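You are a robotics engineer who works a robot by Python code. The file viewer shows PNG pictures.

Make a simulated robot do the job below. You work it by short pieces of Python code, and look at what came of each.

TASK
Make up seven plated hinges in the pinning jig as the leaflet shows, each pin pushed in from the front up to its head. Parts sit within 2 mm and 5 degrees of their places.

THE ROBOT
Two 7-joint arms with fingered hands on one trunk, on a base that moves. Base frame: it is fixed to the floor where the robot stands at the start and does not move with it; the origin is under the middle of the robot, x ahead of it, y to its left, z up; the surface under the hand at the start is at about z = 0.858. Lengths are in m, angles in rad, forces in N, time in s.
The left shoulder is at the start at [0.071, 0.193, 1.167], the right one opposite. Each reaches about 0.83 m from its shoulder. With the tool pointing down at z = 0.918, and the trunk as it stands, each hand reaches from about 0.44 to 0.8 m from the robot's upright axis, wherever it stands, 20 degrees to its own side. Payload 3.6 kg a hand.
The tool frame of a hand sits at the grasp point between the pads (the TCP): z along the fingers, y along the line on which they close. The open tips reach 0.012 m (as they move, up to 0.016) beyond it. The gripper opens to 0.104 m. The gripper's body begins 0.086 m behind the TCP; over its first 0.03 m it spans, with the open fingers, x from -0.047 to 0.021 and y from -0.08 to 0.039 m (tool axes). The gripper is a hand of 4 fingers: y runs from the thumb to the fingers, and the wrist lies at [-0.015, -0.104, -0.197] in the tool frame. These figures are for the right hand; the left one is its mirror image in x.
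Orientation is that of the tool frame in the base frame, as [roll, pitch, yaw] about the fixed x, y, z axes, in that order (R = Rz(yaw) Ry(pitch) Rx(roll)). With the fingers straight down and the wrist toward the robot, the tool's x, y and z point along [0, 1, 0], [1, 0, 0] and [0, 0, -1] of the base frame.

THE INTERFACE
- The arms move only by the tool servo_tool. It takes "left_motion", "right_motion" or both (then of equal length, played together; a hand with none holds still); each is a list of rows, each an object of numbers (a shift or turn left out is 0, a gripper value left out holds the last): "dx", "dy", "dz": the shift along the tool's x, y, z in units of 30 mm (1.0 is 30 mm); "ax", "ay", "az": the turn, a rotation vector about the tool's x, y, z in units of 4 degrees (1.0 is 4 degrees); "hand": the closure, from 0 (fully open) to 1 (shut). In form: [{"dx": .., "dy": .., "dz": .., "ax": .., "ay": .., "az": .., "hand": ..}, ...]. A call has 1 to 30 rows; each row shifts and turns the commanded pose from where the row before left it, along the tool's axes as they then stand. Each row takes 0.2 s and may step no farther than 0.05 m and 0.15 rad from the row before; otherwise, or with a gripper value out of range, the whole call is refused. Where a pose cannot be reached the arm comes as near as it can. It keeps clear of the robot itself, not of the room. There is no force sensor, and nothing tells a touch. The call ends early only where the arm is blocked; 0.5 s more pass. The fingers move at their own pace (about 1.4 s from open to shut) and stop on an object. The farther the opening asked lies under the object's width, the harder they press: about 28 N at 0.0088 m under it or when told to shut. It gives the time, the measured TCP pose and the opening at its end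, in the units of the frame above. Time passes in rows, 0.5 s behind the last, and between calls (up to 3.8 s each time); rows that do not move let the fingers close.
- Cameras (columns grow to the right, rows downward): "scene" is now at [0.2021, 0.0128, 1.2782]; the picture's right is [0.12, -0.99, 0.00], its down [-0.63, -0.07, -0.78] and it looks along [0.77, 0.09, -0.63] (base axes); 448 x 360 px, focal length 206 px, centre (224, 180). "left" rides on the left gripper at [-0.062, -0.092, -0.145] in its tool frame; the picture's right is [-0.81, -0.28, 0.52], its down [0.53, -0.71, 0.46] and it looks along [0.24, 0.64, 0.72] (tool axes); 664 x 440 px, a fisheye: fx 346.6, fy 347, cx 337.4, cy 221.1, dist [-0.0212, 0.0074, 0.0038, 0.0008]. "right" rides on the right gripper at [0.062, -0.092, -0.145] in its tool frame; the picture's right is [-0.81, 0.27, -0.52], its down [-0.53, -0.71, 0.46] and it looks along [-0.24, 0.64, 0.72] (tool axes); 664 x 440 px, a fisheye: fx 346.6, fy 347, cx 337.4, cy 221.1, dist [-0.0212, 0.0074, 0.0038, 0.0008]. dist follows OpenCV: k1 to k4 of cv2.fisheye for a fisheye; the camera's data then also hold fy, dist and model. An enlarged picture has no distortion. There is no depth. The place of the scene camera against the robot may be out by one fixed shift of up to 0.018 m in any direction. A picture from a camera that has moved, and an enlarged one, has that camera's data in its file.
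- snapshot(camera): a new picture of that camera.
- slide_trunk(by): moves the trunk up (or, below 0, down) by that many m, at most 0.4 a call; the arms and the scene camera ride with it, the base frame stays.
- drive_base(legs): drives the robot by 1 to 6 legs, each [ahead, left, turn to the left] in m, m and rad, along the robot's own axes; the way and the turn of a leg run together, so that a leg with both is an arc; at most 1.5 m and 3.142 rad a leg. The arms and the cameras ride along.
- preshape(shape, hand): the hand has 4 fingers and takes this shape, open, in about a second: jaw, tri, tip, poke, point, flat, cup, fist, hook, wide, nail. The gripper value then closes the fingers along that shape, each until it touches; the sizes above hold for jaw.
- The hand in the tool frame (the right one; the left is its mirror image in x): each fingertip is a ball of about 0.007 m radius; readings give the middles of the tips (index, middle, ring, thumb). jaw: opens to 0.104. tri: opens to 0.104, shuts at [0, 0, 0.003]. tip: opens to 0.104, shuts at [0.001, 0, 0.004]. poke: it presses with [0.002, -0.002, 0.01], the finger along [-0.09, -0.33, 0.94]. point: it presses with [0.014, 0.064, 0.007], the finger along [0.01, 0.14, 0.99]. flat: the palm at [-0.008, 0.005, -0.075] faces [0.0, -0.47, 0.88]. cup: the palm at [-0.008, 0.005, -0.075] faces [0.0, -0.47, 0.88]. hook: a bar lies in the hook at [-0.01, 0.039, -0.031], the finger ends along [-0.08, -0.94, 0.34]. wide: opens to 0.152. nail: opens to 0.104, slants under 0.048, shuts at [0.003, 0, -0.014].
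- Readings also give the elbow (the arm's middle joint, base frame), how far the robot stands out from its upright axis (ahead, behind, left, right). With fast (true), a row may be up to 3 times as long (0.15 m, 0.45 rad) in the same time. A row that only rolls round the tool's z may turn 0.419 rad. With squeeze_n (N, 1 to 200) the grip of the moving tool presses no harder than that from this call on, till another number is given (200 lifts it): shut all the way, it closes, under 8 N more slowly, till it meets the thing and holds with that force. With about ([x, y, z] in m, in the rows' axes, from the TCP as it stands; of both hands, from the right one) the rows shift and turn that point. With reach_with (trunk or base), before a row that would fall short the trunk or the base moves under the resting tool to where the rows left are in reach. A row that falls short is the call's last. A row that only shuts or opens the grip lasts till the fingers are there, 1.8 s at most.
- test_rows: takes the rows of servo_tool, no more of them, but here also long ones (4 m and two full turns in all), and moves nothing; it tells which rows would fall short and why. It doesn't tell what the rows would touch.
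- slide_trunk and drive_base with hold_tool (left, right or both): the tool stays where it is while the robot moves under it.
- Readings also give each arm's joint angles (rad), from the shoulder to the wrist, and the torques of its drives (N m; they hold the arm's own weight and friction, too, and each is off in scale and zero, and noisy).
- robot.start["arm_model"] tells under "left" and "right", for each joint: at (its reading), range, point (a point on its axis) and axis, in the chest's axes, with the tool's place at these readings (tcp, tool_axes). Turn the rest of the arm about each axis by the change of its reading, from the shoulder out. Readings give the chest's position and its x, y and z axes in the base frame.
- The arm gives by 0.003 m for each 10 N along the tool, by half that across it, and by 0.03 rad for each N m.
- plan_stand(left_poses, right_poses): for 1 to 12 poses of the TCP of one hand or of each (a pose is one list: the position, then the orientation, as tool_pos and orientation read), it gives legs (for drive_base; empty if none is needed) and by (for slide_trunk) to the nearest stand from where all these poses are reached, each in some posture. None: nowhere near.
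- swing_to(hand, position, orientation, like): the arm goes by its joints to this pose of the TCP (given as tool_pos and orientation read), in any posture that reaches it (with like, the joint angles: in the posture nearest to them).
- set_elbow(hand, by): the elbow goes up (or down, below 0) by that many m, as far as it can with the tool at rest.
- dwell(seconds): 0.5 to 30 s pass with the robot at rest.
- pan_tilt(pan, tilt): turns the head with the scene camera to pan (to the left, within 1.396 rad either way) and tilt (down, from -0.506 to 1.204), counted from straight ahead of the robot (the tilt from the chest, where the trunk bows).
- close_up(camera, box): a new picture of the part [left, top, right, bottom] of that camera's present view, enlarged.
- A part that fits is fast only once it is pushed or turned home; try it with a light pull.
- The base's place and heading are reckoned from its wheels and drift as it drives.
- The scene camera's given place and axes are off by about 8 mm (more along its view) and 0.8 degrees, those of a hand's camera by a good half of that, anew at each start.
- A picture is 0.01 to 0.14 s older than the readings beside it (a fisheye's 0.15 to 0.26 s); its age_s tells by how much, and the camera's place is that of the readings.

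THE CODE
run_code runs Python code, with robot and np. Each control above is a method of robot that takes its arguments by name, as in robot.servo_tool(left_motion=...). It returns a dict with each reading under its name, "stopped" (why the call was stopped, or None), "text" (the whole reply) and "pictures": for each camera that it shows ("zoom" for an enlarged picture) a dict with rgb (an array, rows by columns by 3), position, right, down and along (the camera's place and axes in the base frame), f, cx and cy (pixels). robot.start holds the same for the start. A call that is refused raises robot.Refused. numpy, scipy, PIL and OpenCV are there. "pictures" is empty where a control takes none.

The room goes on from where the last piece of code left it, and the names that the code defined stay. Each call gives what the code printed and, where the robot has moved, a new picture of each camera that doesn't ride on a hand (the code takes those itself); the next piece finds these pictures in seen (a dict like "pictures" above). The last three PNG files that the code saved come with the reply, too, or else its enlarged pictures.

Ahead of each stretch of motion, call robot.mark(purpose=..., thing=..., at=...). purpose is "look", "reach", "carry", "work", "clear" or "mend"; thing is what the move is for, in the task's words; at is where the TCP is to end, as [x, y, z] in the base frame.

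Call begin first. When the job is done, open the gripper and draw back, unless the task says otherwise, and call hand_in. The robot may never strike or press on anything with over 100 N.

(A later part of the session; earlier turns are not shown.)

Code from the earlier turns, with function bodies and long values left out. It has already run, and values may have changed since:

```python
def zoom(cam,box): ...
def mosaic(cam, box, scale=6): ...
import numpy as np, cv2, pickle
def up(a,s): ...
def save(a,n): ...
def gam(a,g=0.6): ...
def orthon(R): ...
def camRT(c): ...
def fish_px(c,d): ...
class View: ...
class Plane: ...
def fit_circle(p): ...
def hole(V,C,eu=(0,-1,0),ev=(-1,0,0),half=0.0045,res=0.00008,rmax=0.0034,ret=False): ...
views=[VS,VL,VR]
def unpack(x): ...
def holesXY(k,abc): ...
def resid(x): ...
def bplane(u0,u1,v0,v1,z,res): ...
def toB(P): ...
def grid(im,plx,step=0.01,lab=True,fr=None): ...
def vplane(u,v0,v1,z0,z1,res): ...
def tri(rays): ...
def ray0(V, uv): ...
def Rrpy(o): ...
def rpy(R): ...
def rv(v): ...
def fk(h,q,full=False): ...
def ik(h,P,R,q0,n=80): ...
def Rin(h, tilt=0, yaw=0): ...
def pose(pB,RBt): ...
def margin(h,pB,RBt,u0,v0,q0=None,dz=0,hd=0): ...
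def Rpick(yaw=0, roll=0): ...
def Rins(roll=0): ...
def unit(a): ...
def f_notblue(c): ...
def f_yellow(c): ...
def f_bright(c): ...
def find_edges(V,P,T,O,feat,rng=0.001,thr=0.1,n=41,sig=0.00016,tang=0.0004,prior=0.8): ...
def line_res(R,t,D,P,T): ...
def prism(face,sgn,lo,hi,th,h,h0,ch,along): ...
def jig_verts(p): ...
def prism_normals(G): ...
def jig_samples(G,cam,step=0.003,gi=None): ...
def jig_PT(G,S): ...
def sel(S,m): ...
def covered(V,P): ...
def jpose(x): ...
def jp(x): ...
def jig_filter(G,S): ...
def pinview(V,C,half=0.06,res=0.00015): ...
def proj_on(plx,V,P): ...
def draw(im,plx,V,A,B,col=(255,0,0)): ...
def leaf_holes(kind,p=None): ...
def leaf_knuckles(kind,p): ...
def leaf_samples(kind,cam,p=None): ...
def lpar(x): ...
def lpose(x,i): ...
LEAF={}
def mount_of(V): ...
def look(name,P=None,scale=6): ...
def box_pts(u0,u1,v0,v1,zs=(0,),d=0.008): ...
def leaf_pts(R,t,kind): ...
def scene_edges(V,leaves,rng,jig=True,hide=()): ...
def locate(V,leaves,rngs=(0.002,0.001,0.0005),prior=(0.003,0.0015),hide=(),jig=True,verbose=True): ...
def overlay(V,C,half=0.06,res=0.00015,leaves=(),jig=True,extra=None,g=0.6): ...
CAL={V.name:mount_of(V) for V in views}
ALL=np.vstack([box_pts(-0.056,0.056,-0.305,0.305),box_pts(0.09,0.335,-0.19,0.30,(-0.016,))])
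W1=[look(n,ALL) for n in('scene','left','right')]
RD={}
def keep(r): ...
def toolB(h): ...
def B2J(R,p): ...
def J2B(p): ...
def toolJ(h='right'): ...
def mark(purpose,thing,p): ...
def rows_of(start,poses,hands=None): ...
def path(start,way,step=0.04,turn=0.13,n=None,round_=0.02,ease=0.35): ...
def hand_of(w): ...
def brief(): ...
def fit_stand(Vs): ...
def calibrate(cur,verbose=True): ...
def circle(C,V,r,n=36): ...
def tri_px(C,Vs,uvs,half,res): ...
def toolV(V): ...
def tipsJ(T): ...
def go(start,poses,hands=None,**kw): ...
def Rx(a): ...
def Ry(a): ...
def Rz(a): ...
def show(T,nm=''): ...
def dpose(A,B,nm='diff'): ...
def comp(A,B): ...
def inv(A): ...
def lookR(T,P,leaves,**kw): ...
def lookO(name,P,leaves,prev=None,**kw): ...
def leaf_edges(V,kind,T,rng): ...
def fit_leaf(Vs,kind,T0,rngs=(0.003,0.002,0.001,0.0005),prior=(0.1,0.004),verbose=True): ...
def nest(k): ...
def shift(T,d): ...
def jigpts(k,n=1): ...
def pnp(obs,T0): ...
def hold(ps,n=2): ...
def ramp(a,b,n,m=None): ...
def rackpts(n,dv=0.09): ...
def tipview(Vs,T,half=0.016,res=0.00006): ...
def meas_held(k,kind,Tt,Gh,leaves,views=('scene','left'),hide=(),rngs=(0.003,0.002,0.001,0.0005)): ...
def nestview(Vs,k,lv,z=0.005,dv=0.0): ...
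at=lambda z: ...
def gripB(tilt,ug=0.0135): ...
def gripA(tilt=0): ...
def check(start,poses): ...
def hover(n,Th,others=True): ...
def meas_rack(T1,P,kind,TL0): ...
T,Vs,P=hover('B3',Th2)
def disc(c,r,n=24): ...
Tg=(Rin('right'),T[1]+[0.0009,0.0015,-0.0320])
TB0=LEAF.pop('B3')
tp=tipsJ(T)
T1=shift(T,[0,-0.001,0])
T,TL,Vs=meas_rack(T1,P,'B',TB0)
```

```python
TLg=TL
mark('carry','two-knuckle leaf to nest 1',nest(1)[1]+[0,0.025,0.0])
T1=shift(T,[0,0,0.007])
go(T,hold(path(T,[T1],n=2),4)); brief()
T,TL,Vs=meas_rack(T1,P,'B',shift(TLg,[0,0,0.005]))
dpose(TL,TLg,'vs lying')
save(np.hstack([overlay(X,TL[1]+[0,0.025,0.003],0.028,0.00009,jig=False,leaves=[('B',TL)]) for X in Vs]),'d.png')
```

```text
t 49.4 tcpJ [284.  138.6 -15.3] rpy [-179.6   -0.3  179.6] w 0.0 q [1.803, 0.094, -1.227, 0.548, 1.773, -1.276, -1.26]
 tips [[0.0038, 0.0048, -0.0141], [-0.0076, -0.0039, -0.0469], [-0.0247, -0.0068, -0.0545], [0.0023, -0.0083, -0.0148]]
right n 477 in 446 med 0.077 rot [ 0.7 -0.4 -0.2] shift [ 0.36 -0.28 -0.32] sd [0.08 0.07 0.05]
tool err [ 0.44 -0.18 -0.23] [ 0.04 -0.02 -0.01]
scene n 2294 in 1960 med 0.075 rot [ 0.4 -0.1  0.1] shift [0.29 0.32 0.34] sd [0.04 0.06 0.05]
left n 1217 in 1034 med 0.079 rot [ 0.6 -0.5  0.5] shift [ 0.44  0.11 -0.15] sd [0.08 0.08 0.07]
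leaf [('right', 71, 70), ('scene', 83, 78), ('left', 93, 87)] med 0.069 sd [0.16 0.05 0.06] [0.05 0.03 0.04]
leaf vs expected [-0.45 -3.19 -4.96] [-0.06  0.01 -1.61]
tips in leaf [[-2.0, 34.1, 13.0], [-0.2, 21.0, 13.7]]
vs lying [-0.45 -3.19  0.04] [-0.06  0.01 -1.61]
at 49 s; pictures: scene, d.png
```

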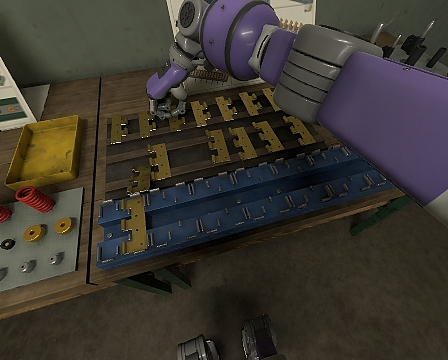

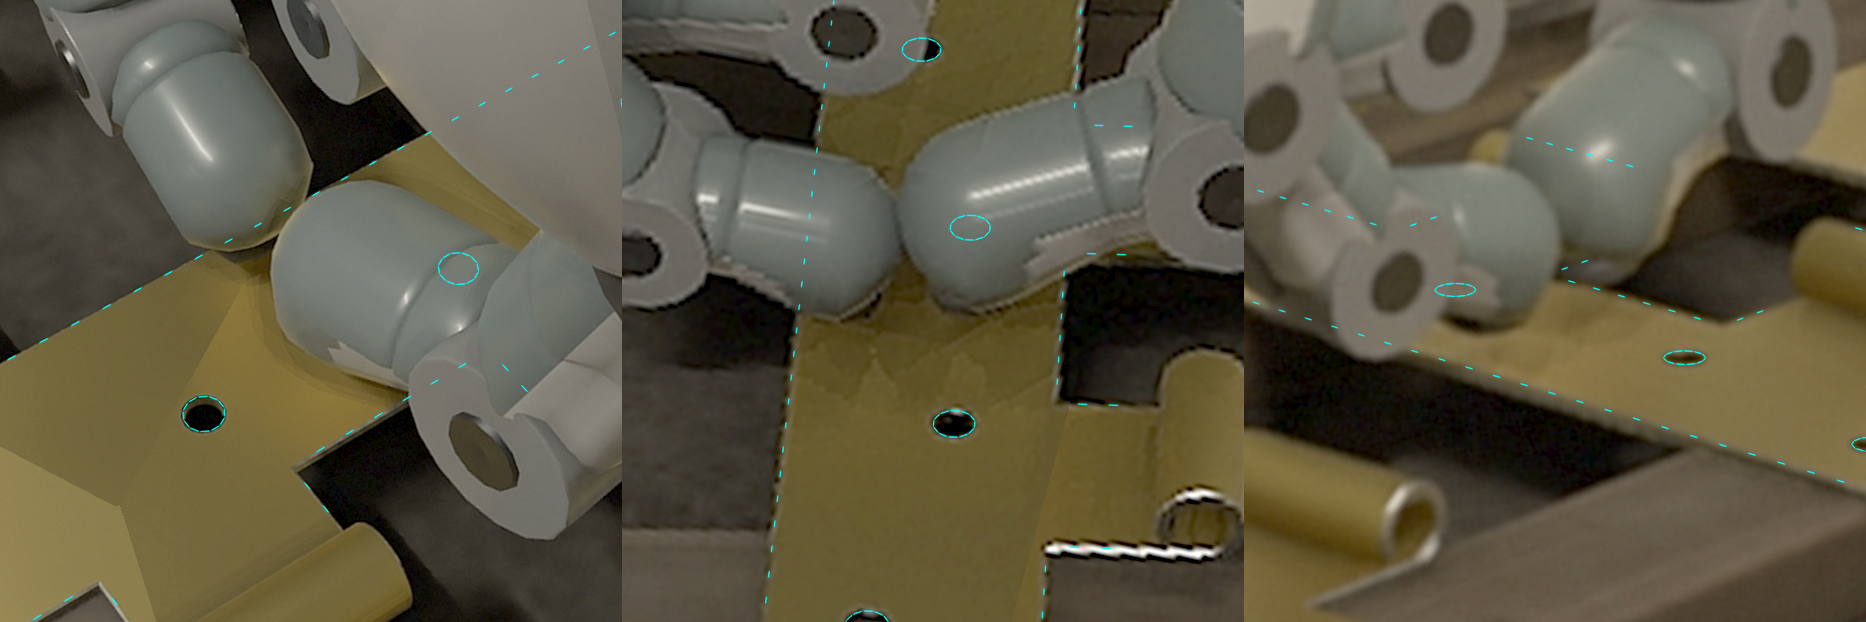

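```python
lib=r'''
def gripB(tilt):
    R=Rx(1.6)@Rin('right',tilt); return R,np.array([0,0.0254,0.0001])-R@[0,0,0.0036]
'''
open('lib14.py','w').write(lib); exec(lib)
LEAF['B3']=(Rz(np.degrees(rpy(TL[0])[2])),np.r_[TL[1][:2],-0.01625]); rack=[n for n in LEAF if '#' not in n]
Tg=comp(LEAF['B3'],gripB(10)); Th=shift(Tg,[0,0,0.019])
mark('mend','two-knuckle leaf, new grip',Tg[1])
Tu=shift(Tg,[0,0,0.028])
go(T,path(T,[Tu],n=3,ease=0.8),[None,0.6,0.3])
keep(robot.preshape(shape='tip',hand='right')); brief()
ps=hold(path(Tu,[Th],n=6,ease=0.8),4)
go(Tu,ps,[hand_of(0.031)]*len(ps),squeeze_n=200); brief()
T,Vs,P=hover('B3',Th)
print((tipsJ(T)[[0,3]]-LEAF['B3'][1])@LEAF['B3'][0]); save(tipview(Vs,T),'a.png')
```

```text
t 51.7 tcpJ [280.5 136.3  17.4] rpy [178.2  10.  178. ] w 0.0924 q [1.805, 0.34, -1.312, 1.052, 1.738, -1.056, -1.047]
 tips [[0.0, 0.0541, 0.0044], [-0.0076, -0.0039, -0.0469], [-0.0247, -0.0068, -0.0545], [-0.0004, -0.0582, 0.0012]]
t 55.5 tcpJ [279.9 134.7   8.8] rpy [178.2  10.  178. ] w 0.0324 q [1.789, 0.337, -1.311, 1.044, 1.733, -1.047, -1.059]
 tips [[-0.0004, 0.0223, 0.004], [-0.0088, -0.0043, -0.0472], [-0.0247, -0.0068, -0.0545], [0.0, -0.0226, 0.0031]]
right n 639 in 608 med 0.071 rot [ 4.  -1.1  2.4] shift [ 0.24 -0.25  0.03] sd [0.07 0.06 0.05]
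tool err [0.17 0.5  0.5 ] [ 0.23 -0.06  0.14]
vs reading [ 0.26  0.81 -1.92] [ 0.06 -0.06  0.04]
scene n 2555 in 2176 med 0.075 rot [ 0.5 -0.1  0.1] shift [0.23 0.31 0.3 ] sd [0.04 0.05 0.05]
left n 1327 in 1129 med 0.080 rot [ 0.8 -1.2  0.3] shift [ 0.39  0.03 -0.16] sd [0.08 0.08 0.07]
[[0.0006 0.0482 0.02  ]
 [0.0001 0.0033 0.0194]]
at 56 s; pictures: scene, a.png
```

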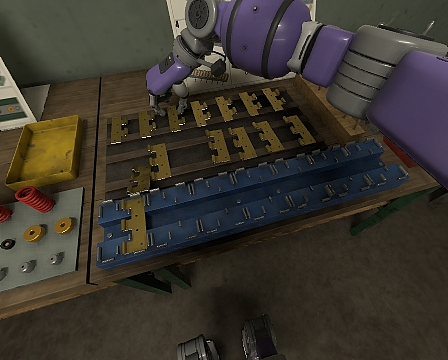

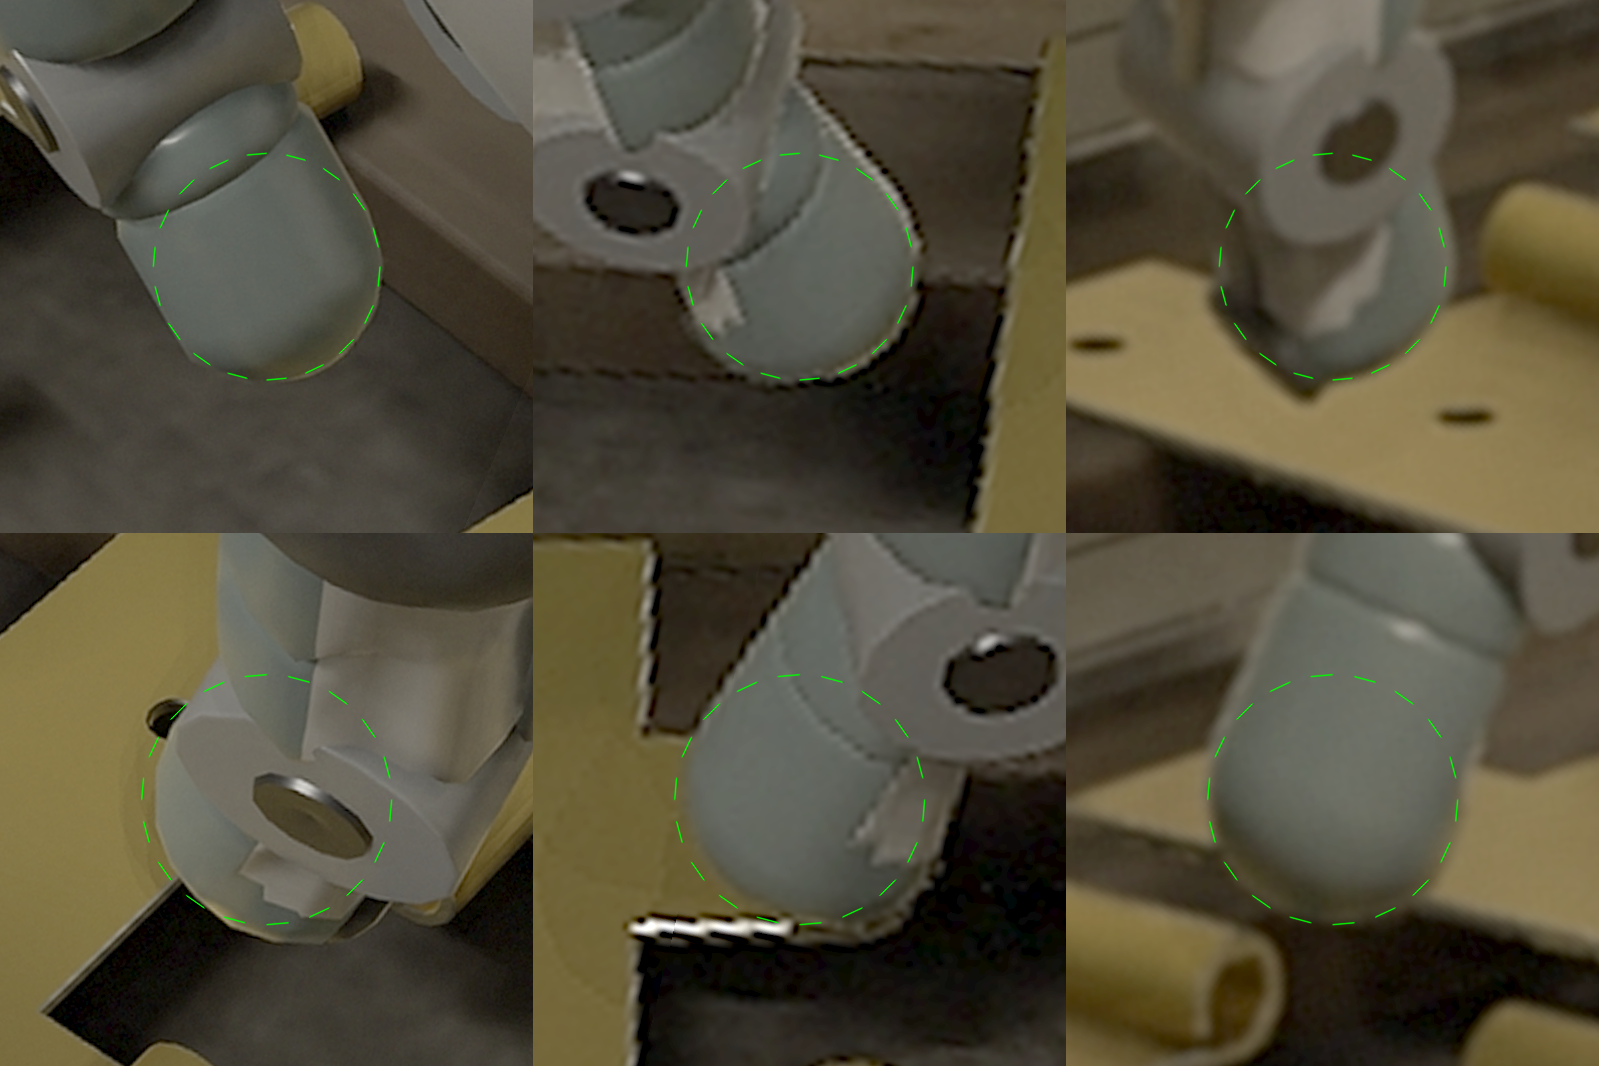

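```python
Tg=shift(T,[-0.0004,-0.0002,-0.0198])
go(T,hold(path(T,[Tg],n=3,ease=0.8),2)); go(Tg,[Tg,Tg],[1.0,None],squeeze_n=5); brief()
TB0=LEAF.pop('B3'); rack=[n for n in LEAF if '#' not in n]
T,TL,Vs=meas_rack(Tg,P,'B',TB0)
mark('carry','two-knuckle leaf to nest 1',nest(1)[1]+[0,0.025,0.018])
T1=shift(T,[0,0,0.007]); TLg=TL
go(T,hold(path(T,[T1],n=2),4)); brief()
T,TL,Vs=meas_rack(T1,P,'B',shift(TLg,[0,0,0.006]))
dpose(TL,TLg,'vs lying')
save(np.hstack([overlay(X,TL[1]+[0,0.025,0.003],0.045,0.00014,jig=False,leaves=[('B',TL)]) for X in Vs]),'d.png')
```

```text
t 57.9 tcpJ [279.4 135.8 -11. ] rpy [178.2  10.  178. ] w 0.024 q [1.754, 0.326, -1.309, 1.021, 1.723, -1.026, -1.087]
 tips [[0.0003, 0.0182, 0.0023], [-0.0091, -0.0042, -0.0512], [-0.0261, -0.0062, -0.0594], [-0.0002, -0.0164, 0.0015]]
right n 484 in 448 med 0.076 rot [-0.   0.5  0.1] shift [-0.14  0.31 -0.31] sd [0.07 0.06 0.05]
tool err [-0.21  0.32 -0.35] [-0.    0.03  0.01]
scene n 2423 in 2061 med 0.076 rot [ 0.5 -0.1  0.2] shift [0.22 0.27 0.31] sd [0.04 0.05 0.05]
left n 1215 in 1021 med 0.079 rot [ 0.8 -1.1  0.4] shift [ 0.38  0.05 -0.17] sd [0.09 0.08 0.07]
leaf [('right', 81, 78), ('scene', 92, 85), ('left', 97, 87)] med 0.075 sd [0.13 0.05 0.06] [0.05 0.03 0.04]
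leaf vs expected [-0.1   1.08  0.08] [-0.16  0.01  0.14]
tips in leaf [[-0.8, 43.1, 1.3], [-0.4, 8.5, 1.0]]
t 59.3 tcpJ [278.8 135.4  -4.4] rpy [178.2  10.  178. ] w 0.024 q [1.765, 0.332, -1.306, 1.033, 1.721, -1.035, -1.075]
 tips [[0.0003, 0.0182, 0.0023], [-0.0079, -0.0025, -0.0567], [-0.0247, -0.0053, -0.0633], [-0.0002, -0.0164, 0.0015]]
right n 494 in 453 med 0.066 rot [-1.1  0.5 -0.2] shift [-0.06  0.29 -0.05] sd [0.08 0.07 0.05]
tool err [-0.11  0.13 -0.2 ] [-0.06  0.03 -0.01]
scene n 2441 in 2088 med 0.076 rot [ 0.5 -0.3  0.2] shift [0.22 0.27 0.27] sd [0.04 0.05 0.05]
left n 1211 in 1024 med 0.087 rot [ 0.8 -0.7  0.4] shift [ 0.35  0.   -0.15] sd [0.09 0.08 0.07]
leaf [('right', 81, 79), ('scene', 100, 99), ('left', 77, 72)] med 0.064 sd [0.15 0.05 0.05] [0.05 0.03 0.04]
leaf vs expected [-0.26  0.09  0.6 ] [ 0.32  0.37 -0.2 ]
tips in leaf [[-0.8, 43.1, 1.2], [-0.3, 8.5, 1.1]]
vs lying [-0.26  0.09  6.6 ] [ 0.32  0.37 -0.2 ]
at 59 s; pictures: scene, d.png
```

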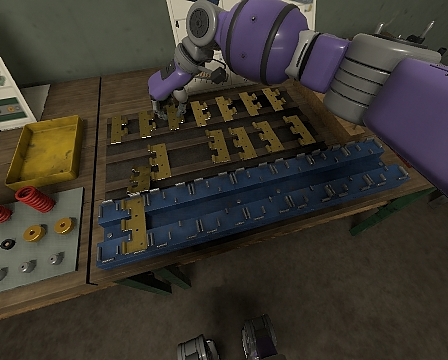

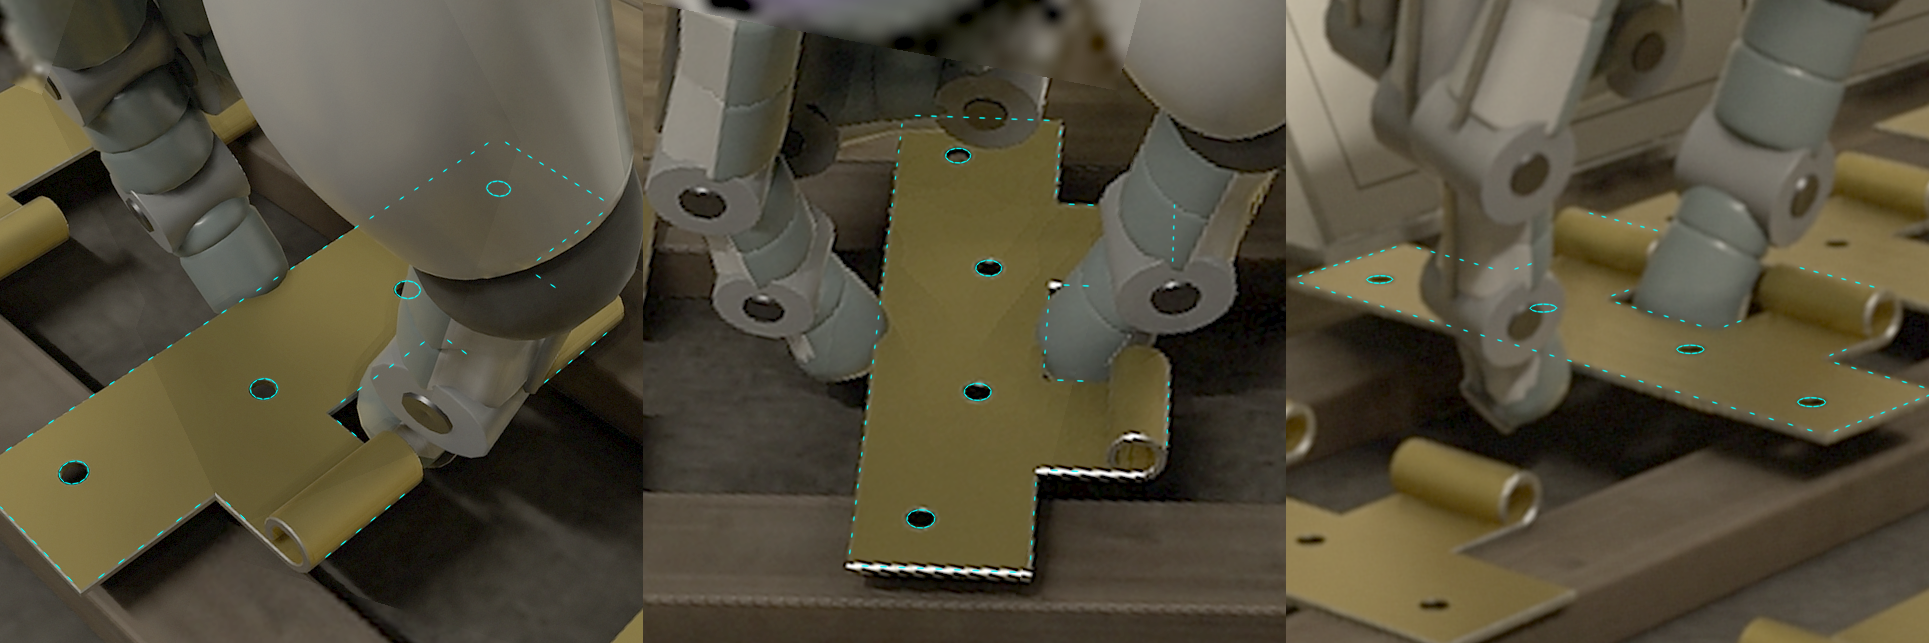

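```python
Gh=comp(inv(T),TL)
Tt=comp(shift(nest(1),[0,0,0.019]),inv(Gh)); show(Tt)
ps=hold(path(T,[shift(T,[-0.02,0.008,0.045]),shift(Tt,[0.02,-0.008,0.02]),Tt],step=0.028,round_=0.025,ease=0.8),4)
if check(T,ps):
    go(T,ps); brief()
    T,TL,Vs=meas_held(1,'B',Tt,Gh,list(LEAF))
    print('tips',((tipsJ(T)[[0,3]]-nest(1)[1])*1000).round(1))
    save(nestview(Vs,1,[('B',TL)],0.012,0.01),'a.png')
```

```text
[ -0.85 286.48  22.04] [178.36  10.38 179.91]
t 63.8 tcpJ [ -0.7 285.4  24.8] rpy [178.3  10.1 179.8] w 0.024 q [1.78, 0.279, -1.541, 2.091, 0.99, -1.04, 0.234]
 tips [[0.0003, 0.0182, 0.0023], [-0.0079, -0.0025, -0.0567], [-0.0247, -0.0053, -0.0633], [-0.0002, -0.0164, 0.0015]]
right n 247 in 210 med 0.073 rot [-0.4  5.7 -1.3] shift [ 0.28 -1.29  0.28] sd [0.18 0.41 0.25]
tool err [-0.36 -1.46 -0.27] [-0.02  0.33 -0.07]
scene n 1043 in 908 med 0.076 rot [0.3 0.2 0. ] shift [0.37 0.43 0.4 ] sd [0.11 0.09 0.09]
left n 966 in 799 med 0.088 rot [ 0.7 -0.9  0.3] shift [ 0.42  0.11 -0.2 ] sd [0.09 0.08 0.08]
leaf [('right', 76, 66), ('scene', 62, 56), ('left', 82, 71)] med 0.078 sd [0.16 0.06 0.09] [0.04 0.05 0.04]
slip [-0.11 -0.16  0.25] [ 0.03  0.13 -0.12]
leaf vs nest [-0.52 -1.62 18.98] [ 0.    0.46 -0.19]
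tips [[-1.1 41.7 20. ]
 [-0.7  7.1 19.9]]
at 64 s; pictures: scene
```

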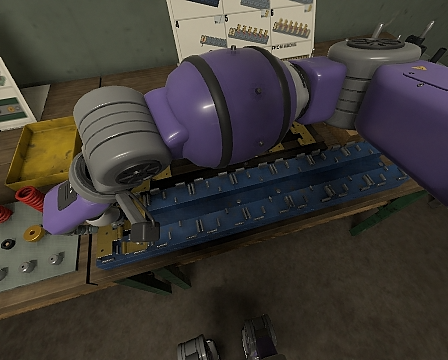

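```python
Gh=comp(inv(T),TL)
Tt=comp(shift(nest(1),[0.0002,0.0001,0.0130]),inv(Gh))
go(T,hold(path(T,[Tt],n=3,ease=0.8),4)); brief()
T,TL,Vs=meas_held(1,'B',Tt,Gh,list(LEAF))
print('tips',((tipsJ(T)[[0,3]]-nest(1)[1])*1000).round(1))
save(np.hstack([overlay(X,nest(1)[1]+[0,0.012,0.01],0.045,0.00014,jig=False,leaves=[('B',TL)]) for X in Vs]),'e.png')
```

```text
t 65.3 tcpJ [ -0.2 287.4  18. ] rpy [178.4  10.6 179.9] w 0.0229 q [1.77, 0.272, -1.552, 2.084, 0.967, -1.038, 0.234]
 tips [[0.0003, 0.0182, 0.0023], [-0.0079, -0.0025, -0.0567], [-0.0251, -0.004, -0.0641], [0.0002, -0.0173, 0.0025]]
right n 260 in 203 med 0.092 rot [ 6.   0.2 -3. ] shift [-0.11 -0.37  0.35] sd [0.08 0.28 0.16]
tool err [0.14 0.15 0.9 ] [ 0.35  0.01 -0.17]
scene n 993 in 842 med 0.084 rot [0.3 0.  0.1] shift [0.29 0.37 0.4 ] sd [0.13 0.1  0.1 ]
left n 907 in 766 med 0.090 rot [ 0.6 -0.9  0.2] shift [ 0.43  0.11 -0.24] sd [0.09 0.09 0.08]
leaf [('right', 79, 72), ('scene', 65, 39), ('left', 85, 79)] med 0.091 sd [0.16 0.07 0.09] [0.04 0.05 0.05]
slip [ 1.3   0.45 -0.61] [-0.01 -0.29  1.84]
leaf vs nest [ 1.57  0.72 13.14] [ 0.33 -0.28  1.67]
tips [[-0.4 43.6 15. ]
 [-0.1  8.1 13.6]]
at 65 s; pictures: scene, e.png
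```

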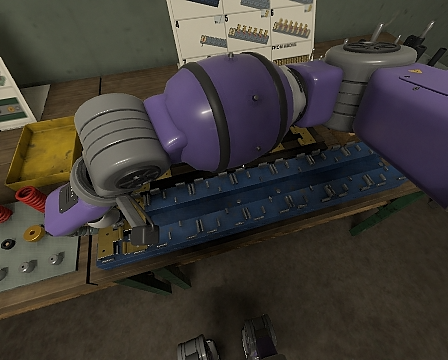

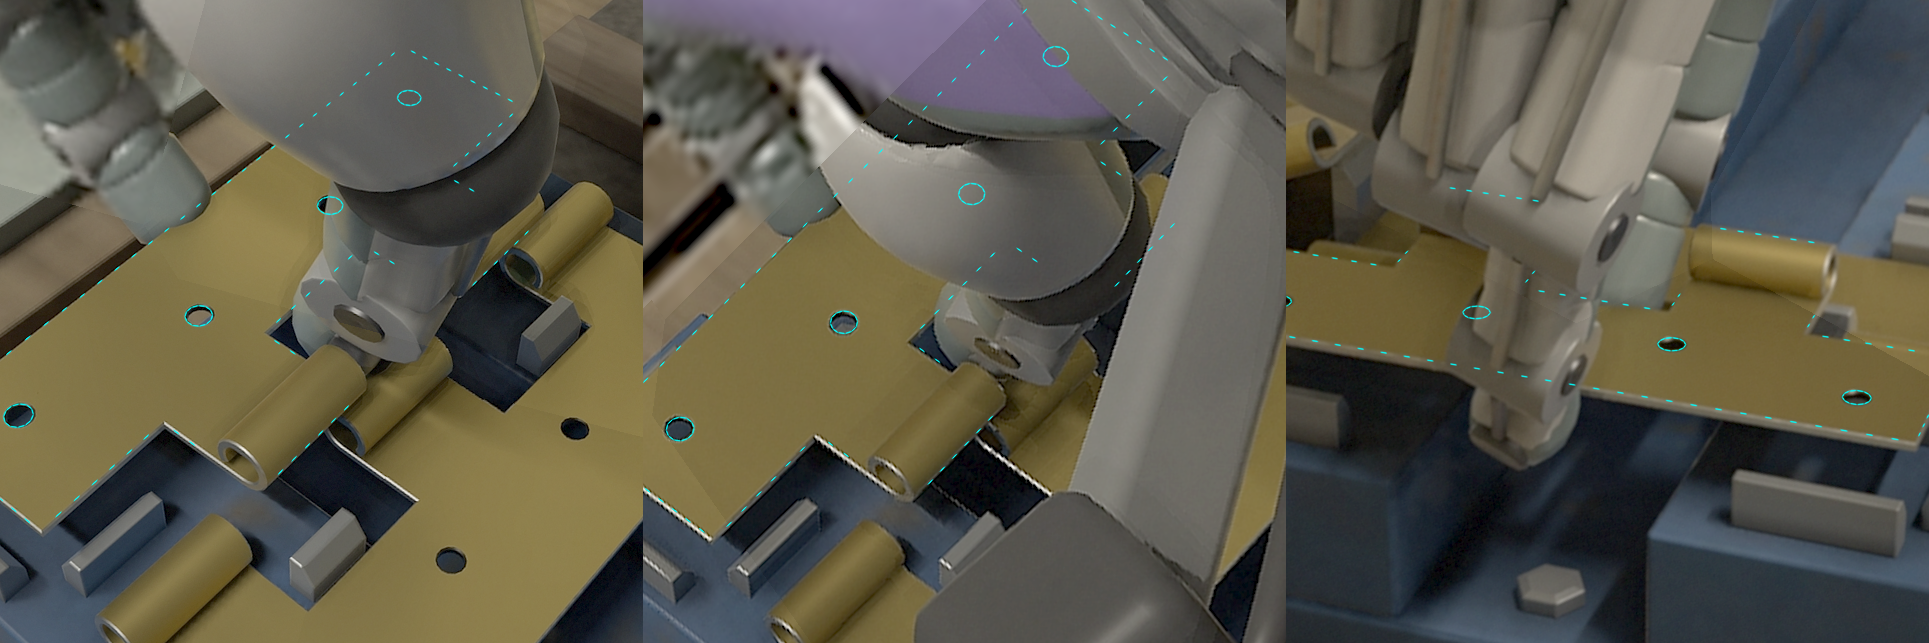

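```python
Tcmd=Tt
T1=shift(Tcmd,[0,0,0.002])
go(Tcmd,hold([T1],4)); brief()
T,TL,Vs=meas_held(1,'B',T1,Gh,list(LEAF))
print('tips',((tipsJ(T)[[0,3]]-nest(1)[1])*1000).round(1))
```

```text
t 66.4 tcpJ [ -0.8 287.3  20.5] rpy [178.4  10.6 179.8] w 0.0229 q [1.773, 0.272, -1.548, 2.086, 0.97, -1.04, 0.234]
 tips [[0.0003, 0.0182, 0.0023], [-0.0079, -0.0025, -0.0567], [-0.0251, -0.004, -0.0641], [0.0002, -0.0173, 0.0025]]
right n 252 in 202 med 0.087 rot [ 8.2  0.9 -2.9] shift [-0.02 -0.53  0.35] sd [0.09 0.33 0.17]
tool err [0.14 0.28 1.04] [ 0.47  0.05 -0.17]
scene n 1008 in 853 med 0.079 rot [0.2 0.1 0.1] shift [0.26 0.42 0.36] sd [0.12 0.09 0.09]
left n 966 in 808 med 0.090 rot [ 0.7 -1.   0.3] shift [ 0.34  0.11 -0.21] sd [0.09 0.09 0.08]
leaf [('right', 78, 64), ('scene', 64, 41), ('left', 86, 77)] med 0.123 sd [0.17 0.07 0.1 ] [0.04 0.05 0.05]
slip [ 0.33  0.28 -1.19] [ 0.52 -0.01  0.49]
leaf vs nest [ 0.59  0.68 14.65] [0.99 0.04 0.33]
tips [[-0.4 43.7 17.2]
 [-0.2  8.2 15.7]]
at 66 s; pictures: scene, 897_zoom.png, 898_zoom.png, 899_zoom.png
```

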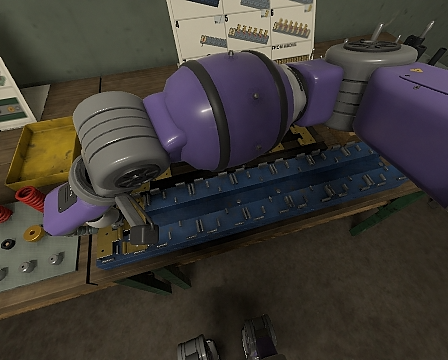

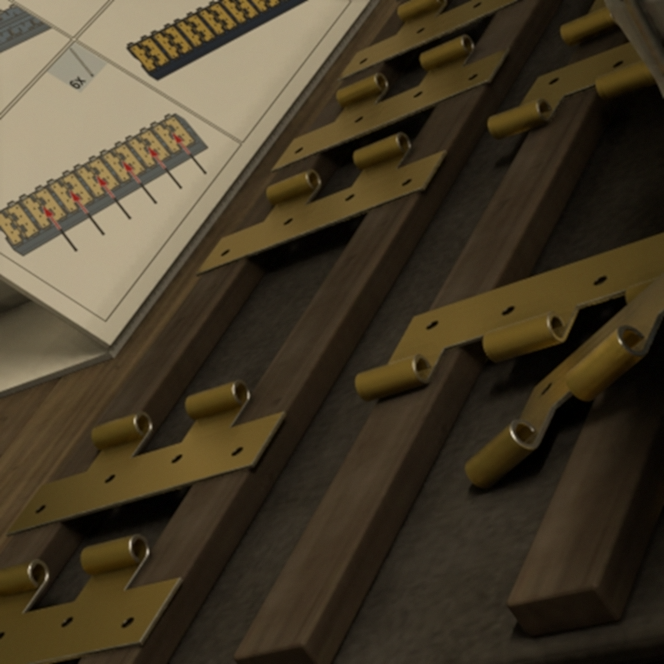

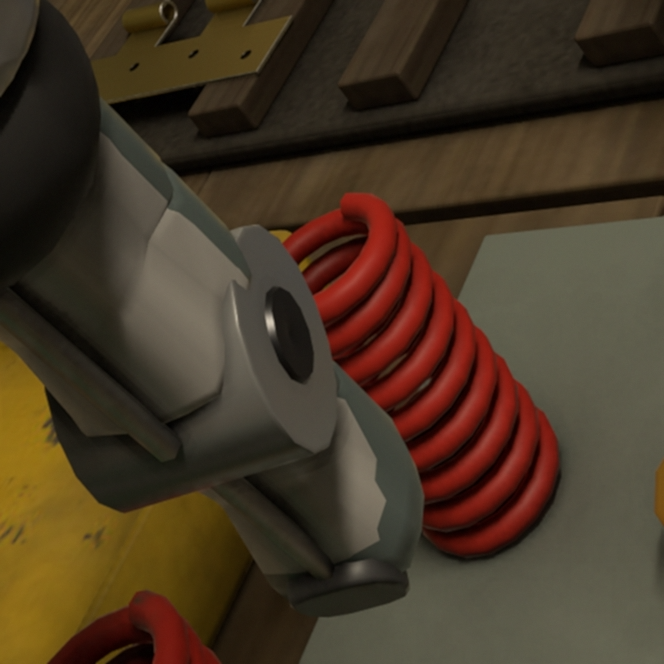

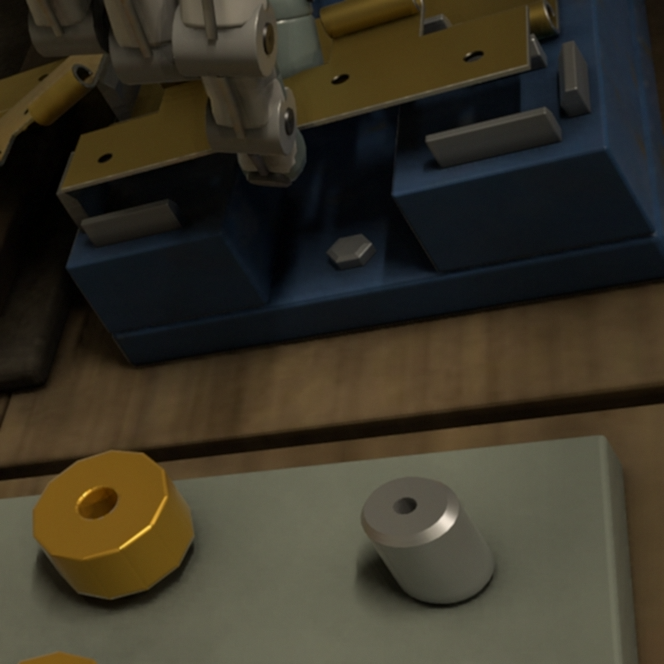

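```python
T2=shift(T,[-0.0004,-0.0005,-0.0002])
go(T,[T2,T2,T2,T2],[None,None,None,hand_of(0.028)]); brief()
mark('clear','two-knuckle leaf in nest 1',T[1]+[0,0,0.03])
T3=shift(T2,[-0.003,0,0.03])
go(T2,hold(path(T2,[T3],n=3,ease=0.8),2)); brief()
def seated(k,Tt,kinds='AB'):
    P=jigpts(k,1); lv=[n for n in LEAF if not n.endswith('#%d'%k)]
    V=lookR(Tt,np.vstack([P,box_pts(0.09,0.2,nest(k)[1][1]-0.2,nest(k)[1][1]-0.05,(-0.016,))]),lv,scale=4.5)
    Vs=[V]+[lookO(n,np.vstack([ALL[::3],P]),lv) for n in('scene','left')]
    for c in kinds:
        LEAF['%s#%d'%(c,k)]=X=fit_leaf(Vs,c,nest(k),(0.002,0.001,0.0005)); dpose(X,nest(k),c+' in nest')
    return toolV(V),Vs
T,Vs=seated(1,T3)
save(nestview(Vs,1,[])[:,:1998],'a.png')
```

```text
t 67.9 tcpJ [ -0.8 287.4  20.7] rpy [178.4  10.6 179.8] w 0.026 q [1.773, 0.271, -1.546, 2.086, 0.97, -1.04, 0.236]
 tips [[0.0013, 0.0201, 0.0045], [-0.0079, -0.0025, -0.0567], [-0.0251, -0.004, -0.0641], [0.0002, -0.0187, 0.0039]]
t 69.2 tcpJ [ -4.7 287.   50.9] rpy [178.4  10.6 179.8] w 0.0299 q [1.824, 0.264, -1.497, 2.117, 1.033, -1.089, 0.257]
 tips [[0.0002, 0.0209, 0.0047], [-0.0082, -0.0043, -0.0481], [-0.0253, -0.0066, -0.0569], [-0.0006, -0.0225, 0.003]]
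right n 119 in 96 med 0.044 rot [-5.6 -1.  -0.4] shift [-0.94  1.06  0.24] sd [0.31 0.58 0.36]
scene n 1311 in 1130 med 0.076 rot [ 0.1 -0.  -0. ] shift [0.33 0.48 0.27] sd [0.09 0.07 0.08]
left n 956 in 835 med 0.074 rot [ 0.6 -0.9  0.3] shift [ 0.47  0.15 -0.18] sd [0.1  0.09 0.08]
leaf [('right', 135, 118), ('scene', 60, 57), ('left', 76, 69)] med 0.078 sd [0.25 0.06 0.06] [0.04 0.03 0.06]
A in nest [ 0.38 -0.08 -0.28] [-0.14  0.06 -0.06]
leaf [('right', 88, 85), ('scene', 70, 37), ('left', 95, 85)] med 0.078 sd [0.17 0.07 0.07] [0.04 0.03 0.04]
B in nest [ 0.12 -0.13 -0.02] [-0.42  0.08 -0.03]
at 69 s; pictures: scene, a.png
```

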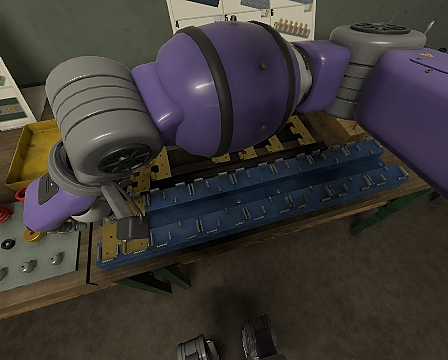

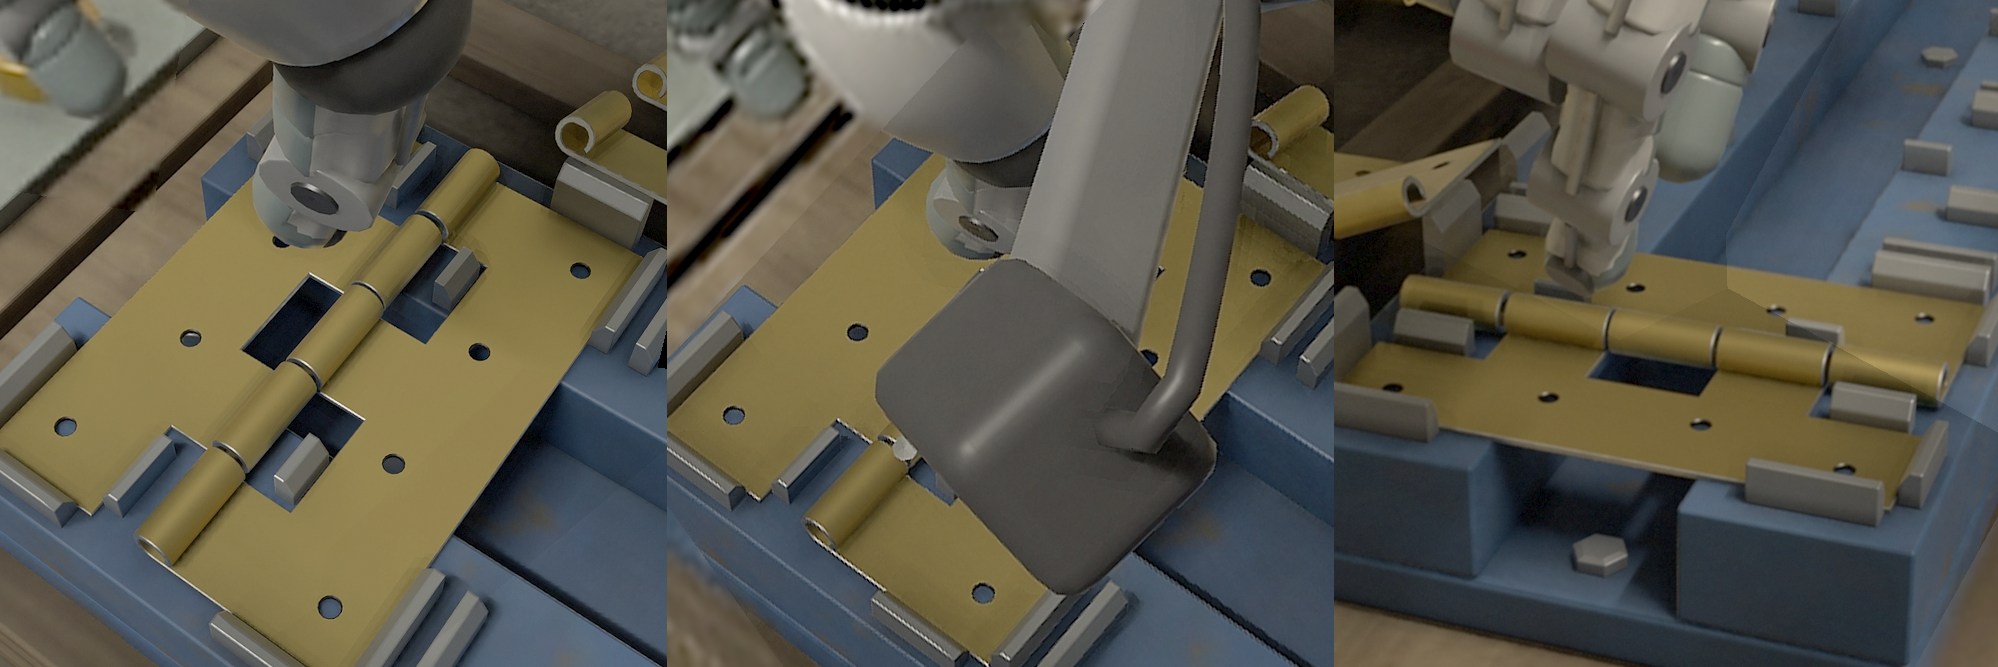

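```python
Rt,pt=T
L=Vs[2]
def toolfr(P): return (np.atleast_2d(P)-pt)@Rt
ims=[]
for y in (0.0,-0.104):
    p=Plane(pt+Rt@[-0.10,y,-0.29],Rt[:,0],Rt[:,2],0.21,0.32,0.0003)
    L.cover(robot,p.pts(40).reshape(-1,3),4)
    ims.append(grid(gam(L.sample(p.pts())),p,0.02,fr=toolfr))
save(np.hstack(ims),'a.png'); print(toolfr(L.t))
```

```text
[[ 0.0858  0.3129 -0.1538]]
at 69 s; pictures: a.png
```

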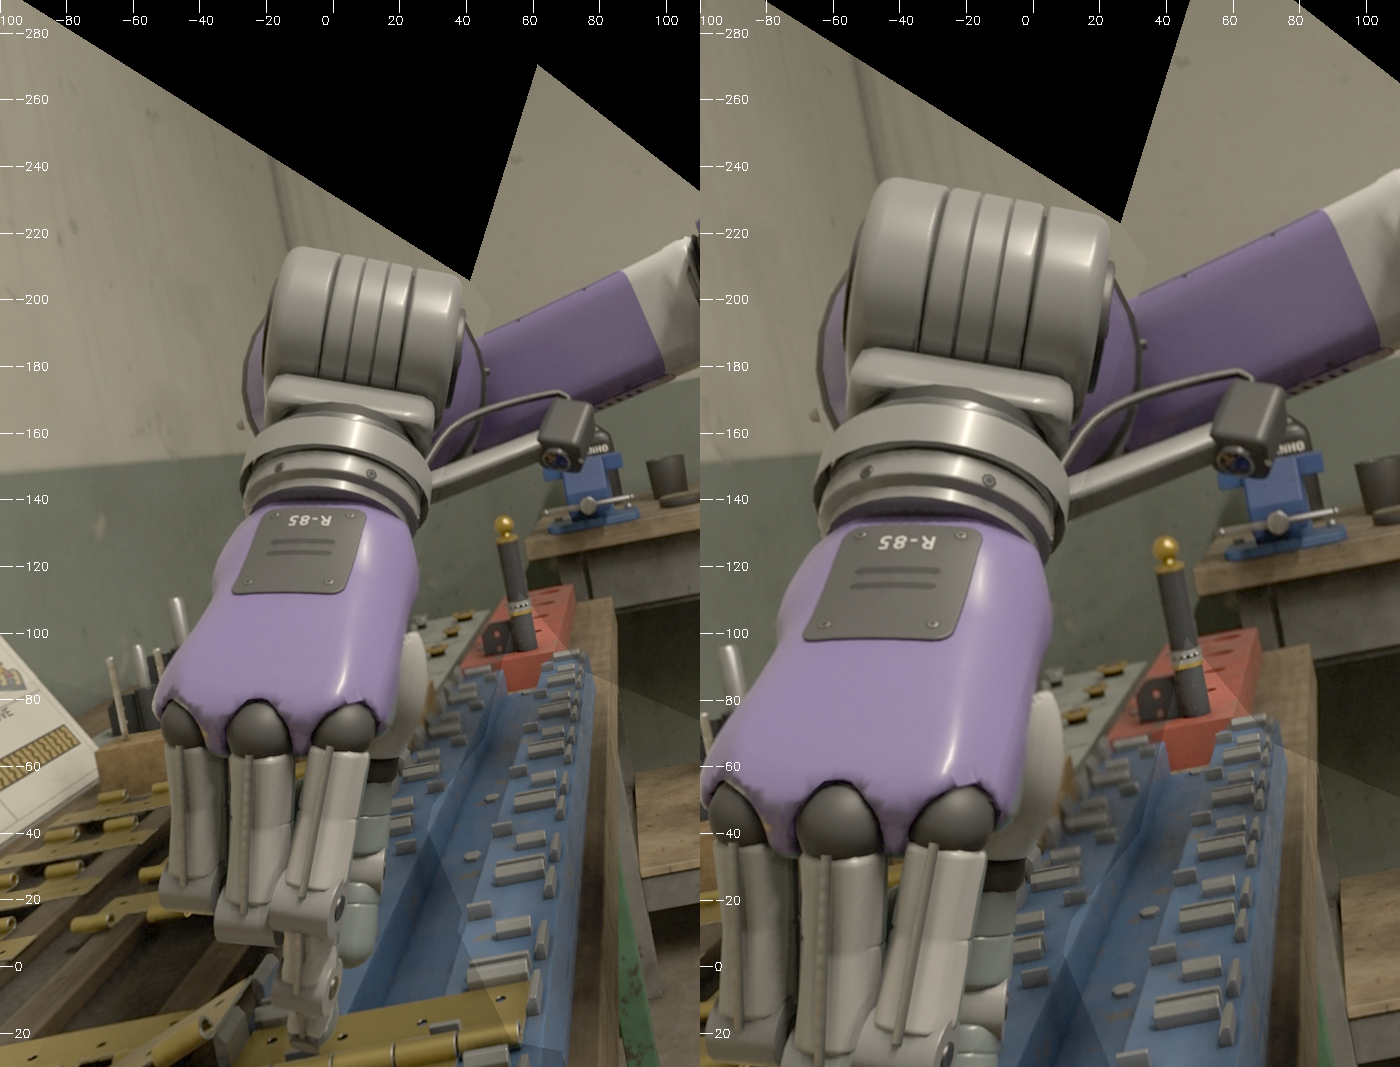

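```python
def Rpk(yaw,pitch=4,roll=4): return Rz(yaw)@Ry(pitch)@Rx(roll)@np.array([[0,0,1],[0,-1,0],[1,0,0.]]).T
R=Rpk(15); print('wrist',R@[-0.015,-0.104,-0.197],'pin dir in tool',R.T@[0,0,-1])
def ikJ(Tj,q0,du=0,dv=0,dz=0):
    p=np.array(RD['chest position']);Rcc=np.array(RD['chest axes']).T
    return ik('right',Rcc.T@(J2B(Tj[1]-[du,dv,dz])-p),Rcc.T@CAL['RJ']@Tj[0],q0)
q0=RD['right_joint angles']
for du,dv in ((0,0),(-0.06,-0.04),(-0.1,-0.08)):
    print('stand shift',du,dv)
    for yaw in (15,30):
        print(' pick',yaw,ikJ((Rpk(yaw),np.array([0.095,-0.275,0.062])),[0.3,0.6,-0.3,1.8,0.3,0.3,0.0],du,dv))
    for roll in (0,20):
        print(' ins',roll,ikJ((Rx(roll)@Rin('right'),np.array([-0.142,0.2616,0.007])),q0,du,dv))
for roll in (-10,0,20):
    Ti=(Rx(roll)@Rin('right'),np.array([-0.145,0.2616,0.007])); print(roll,check(T,path(T,[Ti])))
# tall things right of the pins, from the first views
for nm,uv in (('plunger top',((1637,262),None,None)),): pass
V0=views[0]; V2=views[2]
p=Plane([0.42,-0.25,0.0],[0,-1,0],[-1,0,0],0.3,0.52,0.0006)
save(np.hstack([grid(gam(X.sample(p.pts())),p,0.04,fr=np.atleast_2d) for X in (V0,V2,W1[0])]),'a.png')
```

```text
wrist [-0.2175  0.0502  0.0061] pin dir in tool [-0.9951  0.0696  0.0698]
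stand shift 0 0
 pick 15 (array([ 0.1519,  0.0476,  0.6364,  2.2338,  0.497 , -0.5093,  1.3635]), np.float64(2.8202655227676597e-16), np.float64(0.27944970018623083))
 pick 30 (array([ 0.0113,  0.3479,  0.6377,  2.1047,  1.1008, -0.4133,  1.0678]), np.float64(1.5037566609485453e-16), np.float64(0.40856202248236784))
 ins 0 (array([ 1.6293,  0.2335, -1.601 ,  2.4084,  0.8403, -1.2439,  0.5795]), np.float64(1.1677551230461586e-16), np.float64(0.10491868866695997))
 ins 20 (array([ 1.2492,  0.5047, -1.4641,  2.4941,  0.62  , -0.9526,  0.2831]), np.float64(3.0883137619584024e-16), np.float64(0.01920224017008776))
stand shift -0.06 -0.04
 pick 15 (array([ 0.3127,  0.0064,  0.4724,  2.1715,  0.1817, -0.54  ,  1.5074]), np.float64(2.8758541751087666e-16), np.float64(0.34179885528449594))
 pick 30 (array([ 0.2565,  0.2312,  0.5195,  2.076 ,  0.7954, -0.5319,  1.1639]), np.float64(1.7064693713456416e-16), np.float64(0.4372438115069479))
 ins 0 (array([ 1.6519,  0.1757, -1.5265,  2.1534,  0.9799, -1.1591,  0.3827]), np.float64(2.719167111324746e-16), np.float64(0.35984022184522146))
 ins 20 (array([ 1.3626,  0.3933, -1.4217,  2.2565,  0.8049, -0.8669,  0.1882]), np.float64(2.0066016989633318e-16), np.float64(0.25681141017932463))
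stand shift -0.1 -0.08
 pick 15 (array([ 0.4045, -0.0303,  0.3348,  2.1124, -0.0832, -0.5472,  1.6607]), np.float64(1.5836504496263302e-16), np.float64(0.3711212675740224))
 pick 30 (array([ 0.3781,  0.1585,  0.4029,  2.0479,  0.565 , -0.5515,  1.2599]), np.float64(9.409676851961339e-17), np.float64(0.4653598815272937))
 ins 0 (array([ 1.6723,  0.0739, -1.4958,  1.924 ,  1.0635, -1.1129,  0.2503]), np.float64(1.587555960907133e-16), np.float64(0.47537612087414155))
 ins 20 (array([ 1.4229,  0.2697, -1.4052,  2.0471,  0.9139, -0.8232,  0.1004]), np.float64(2.1151805937726892e-16), np.float64(0.4661219324021042))
-10 True
0 True
20 True
at 69 s; pictures: scene, a.png
```

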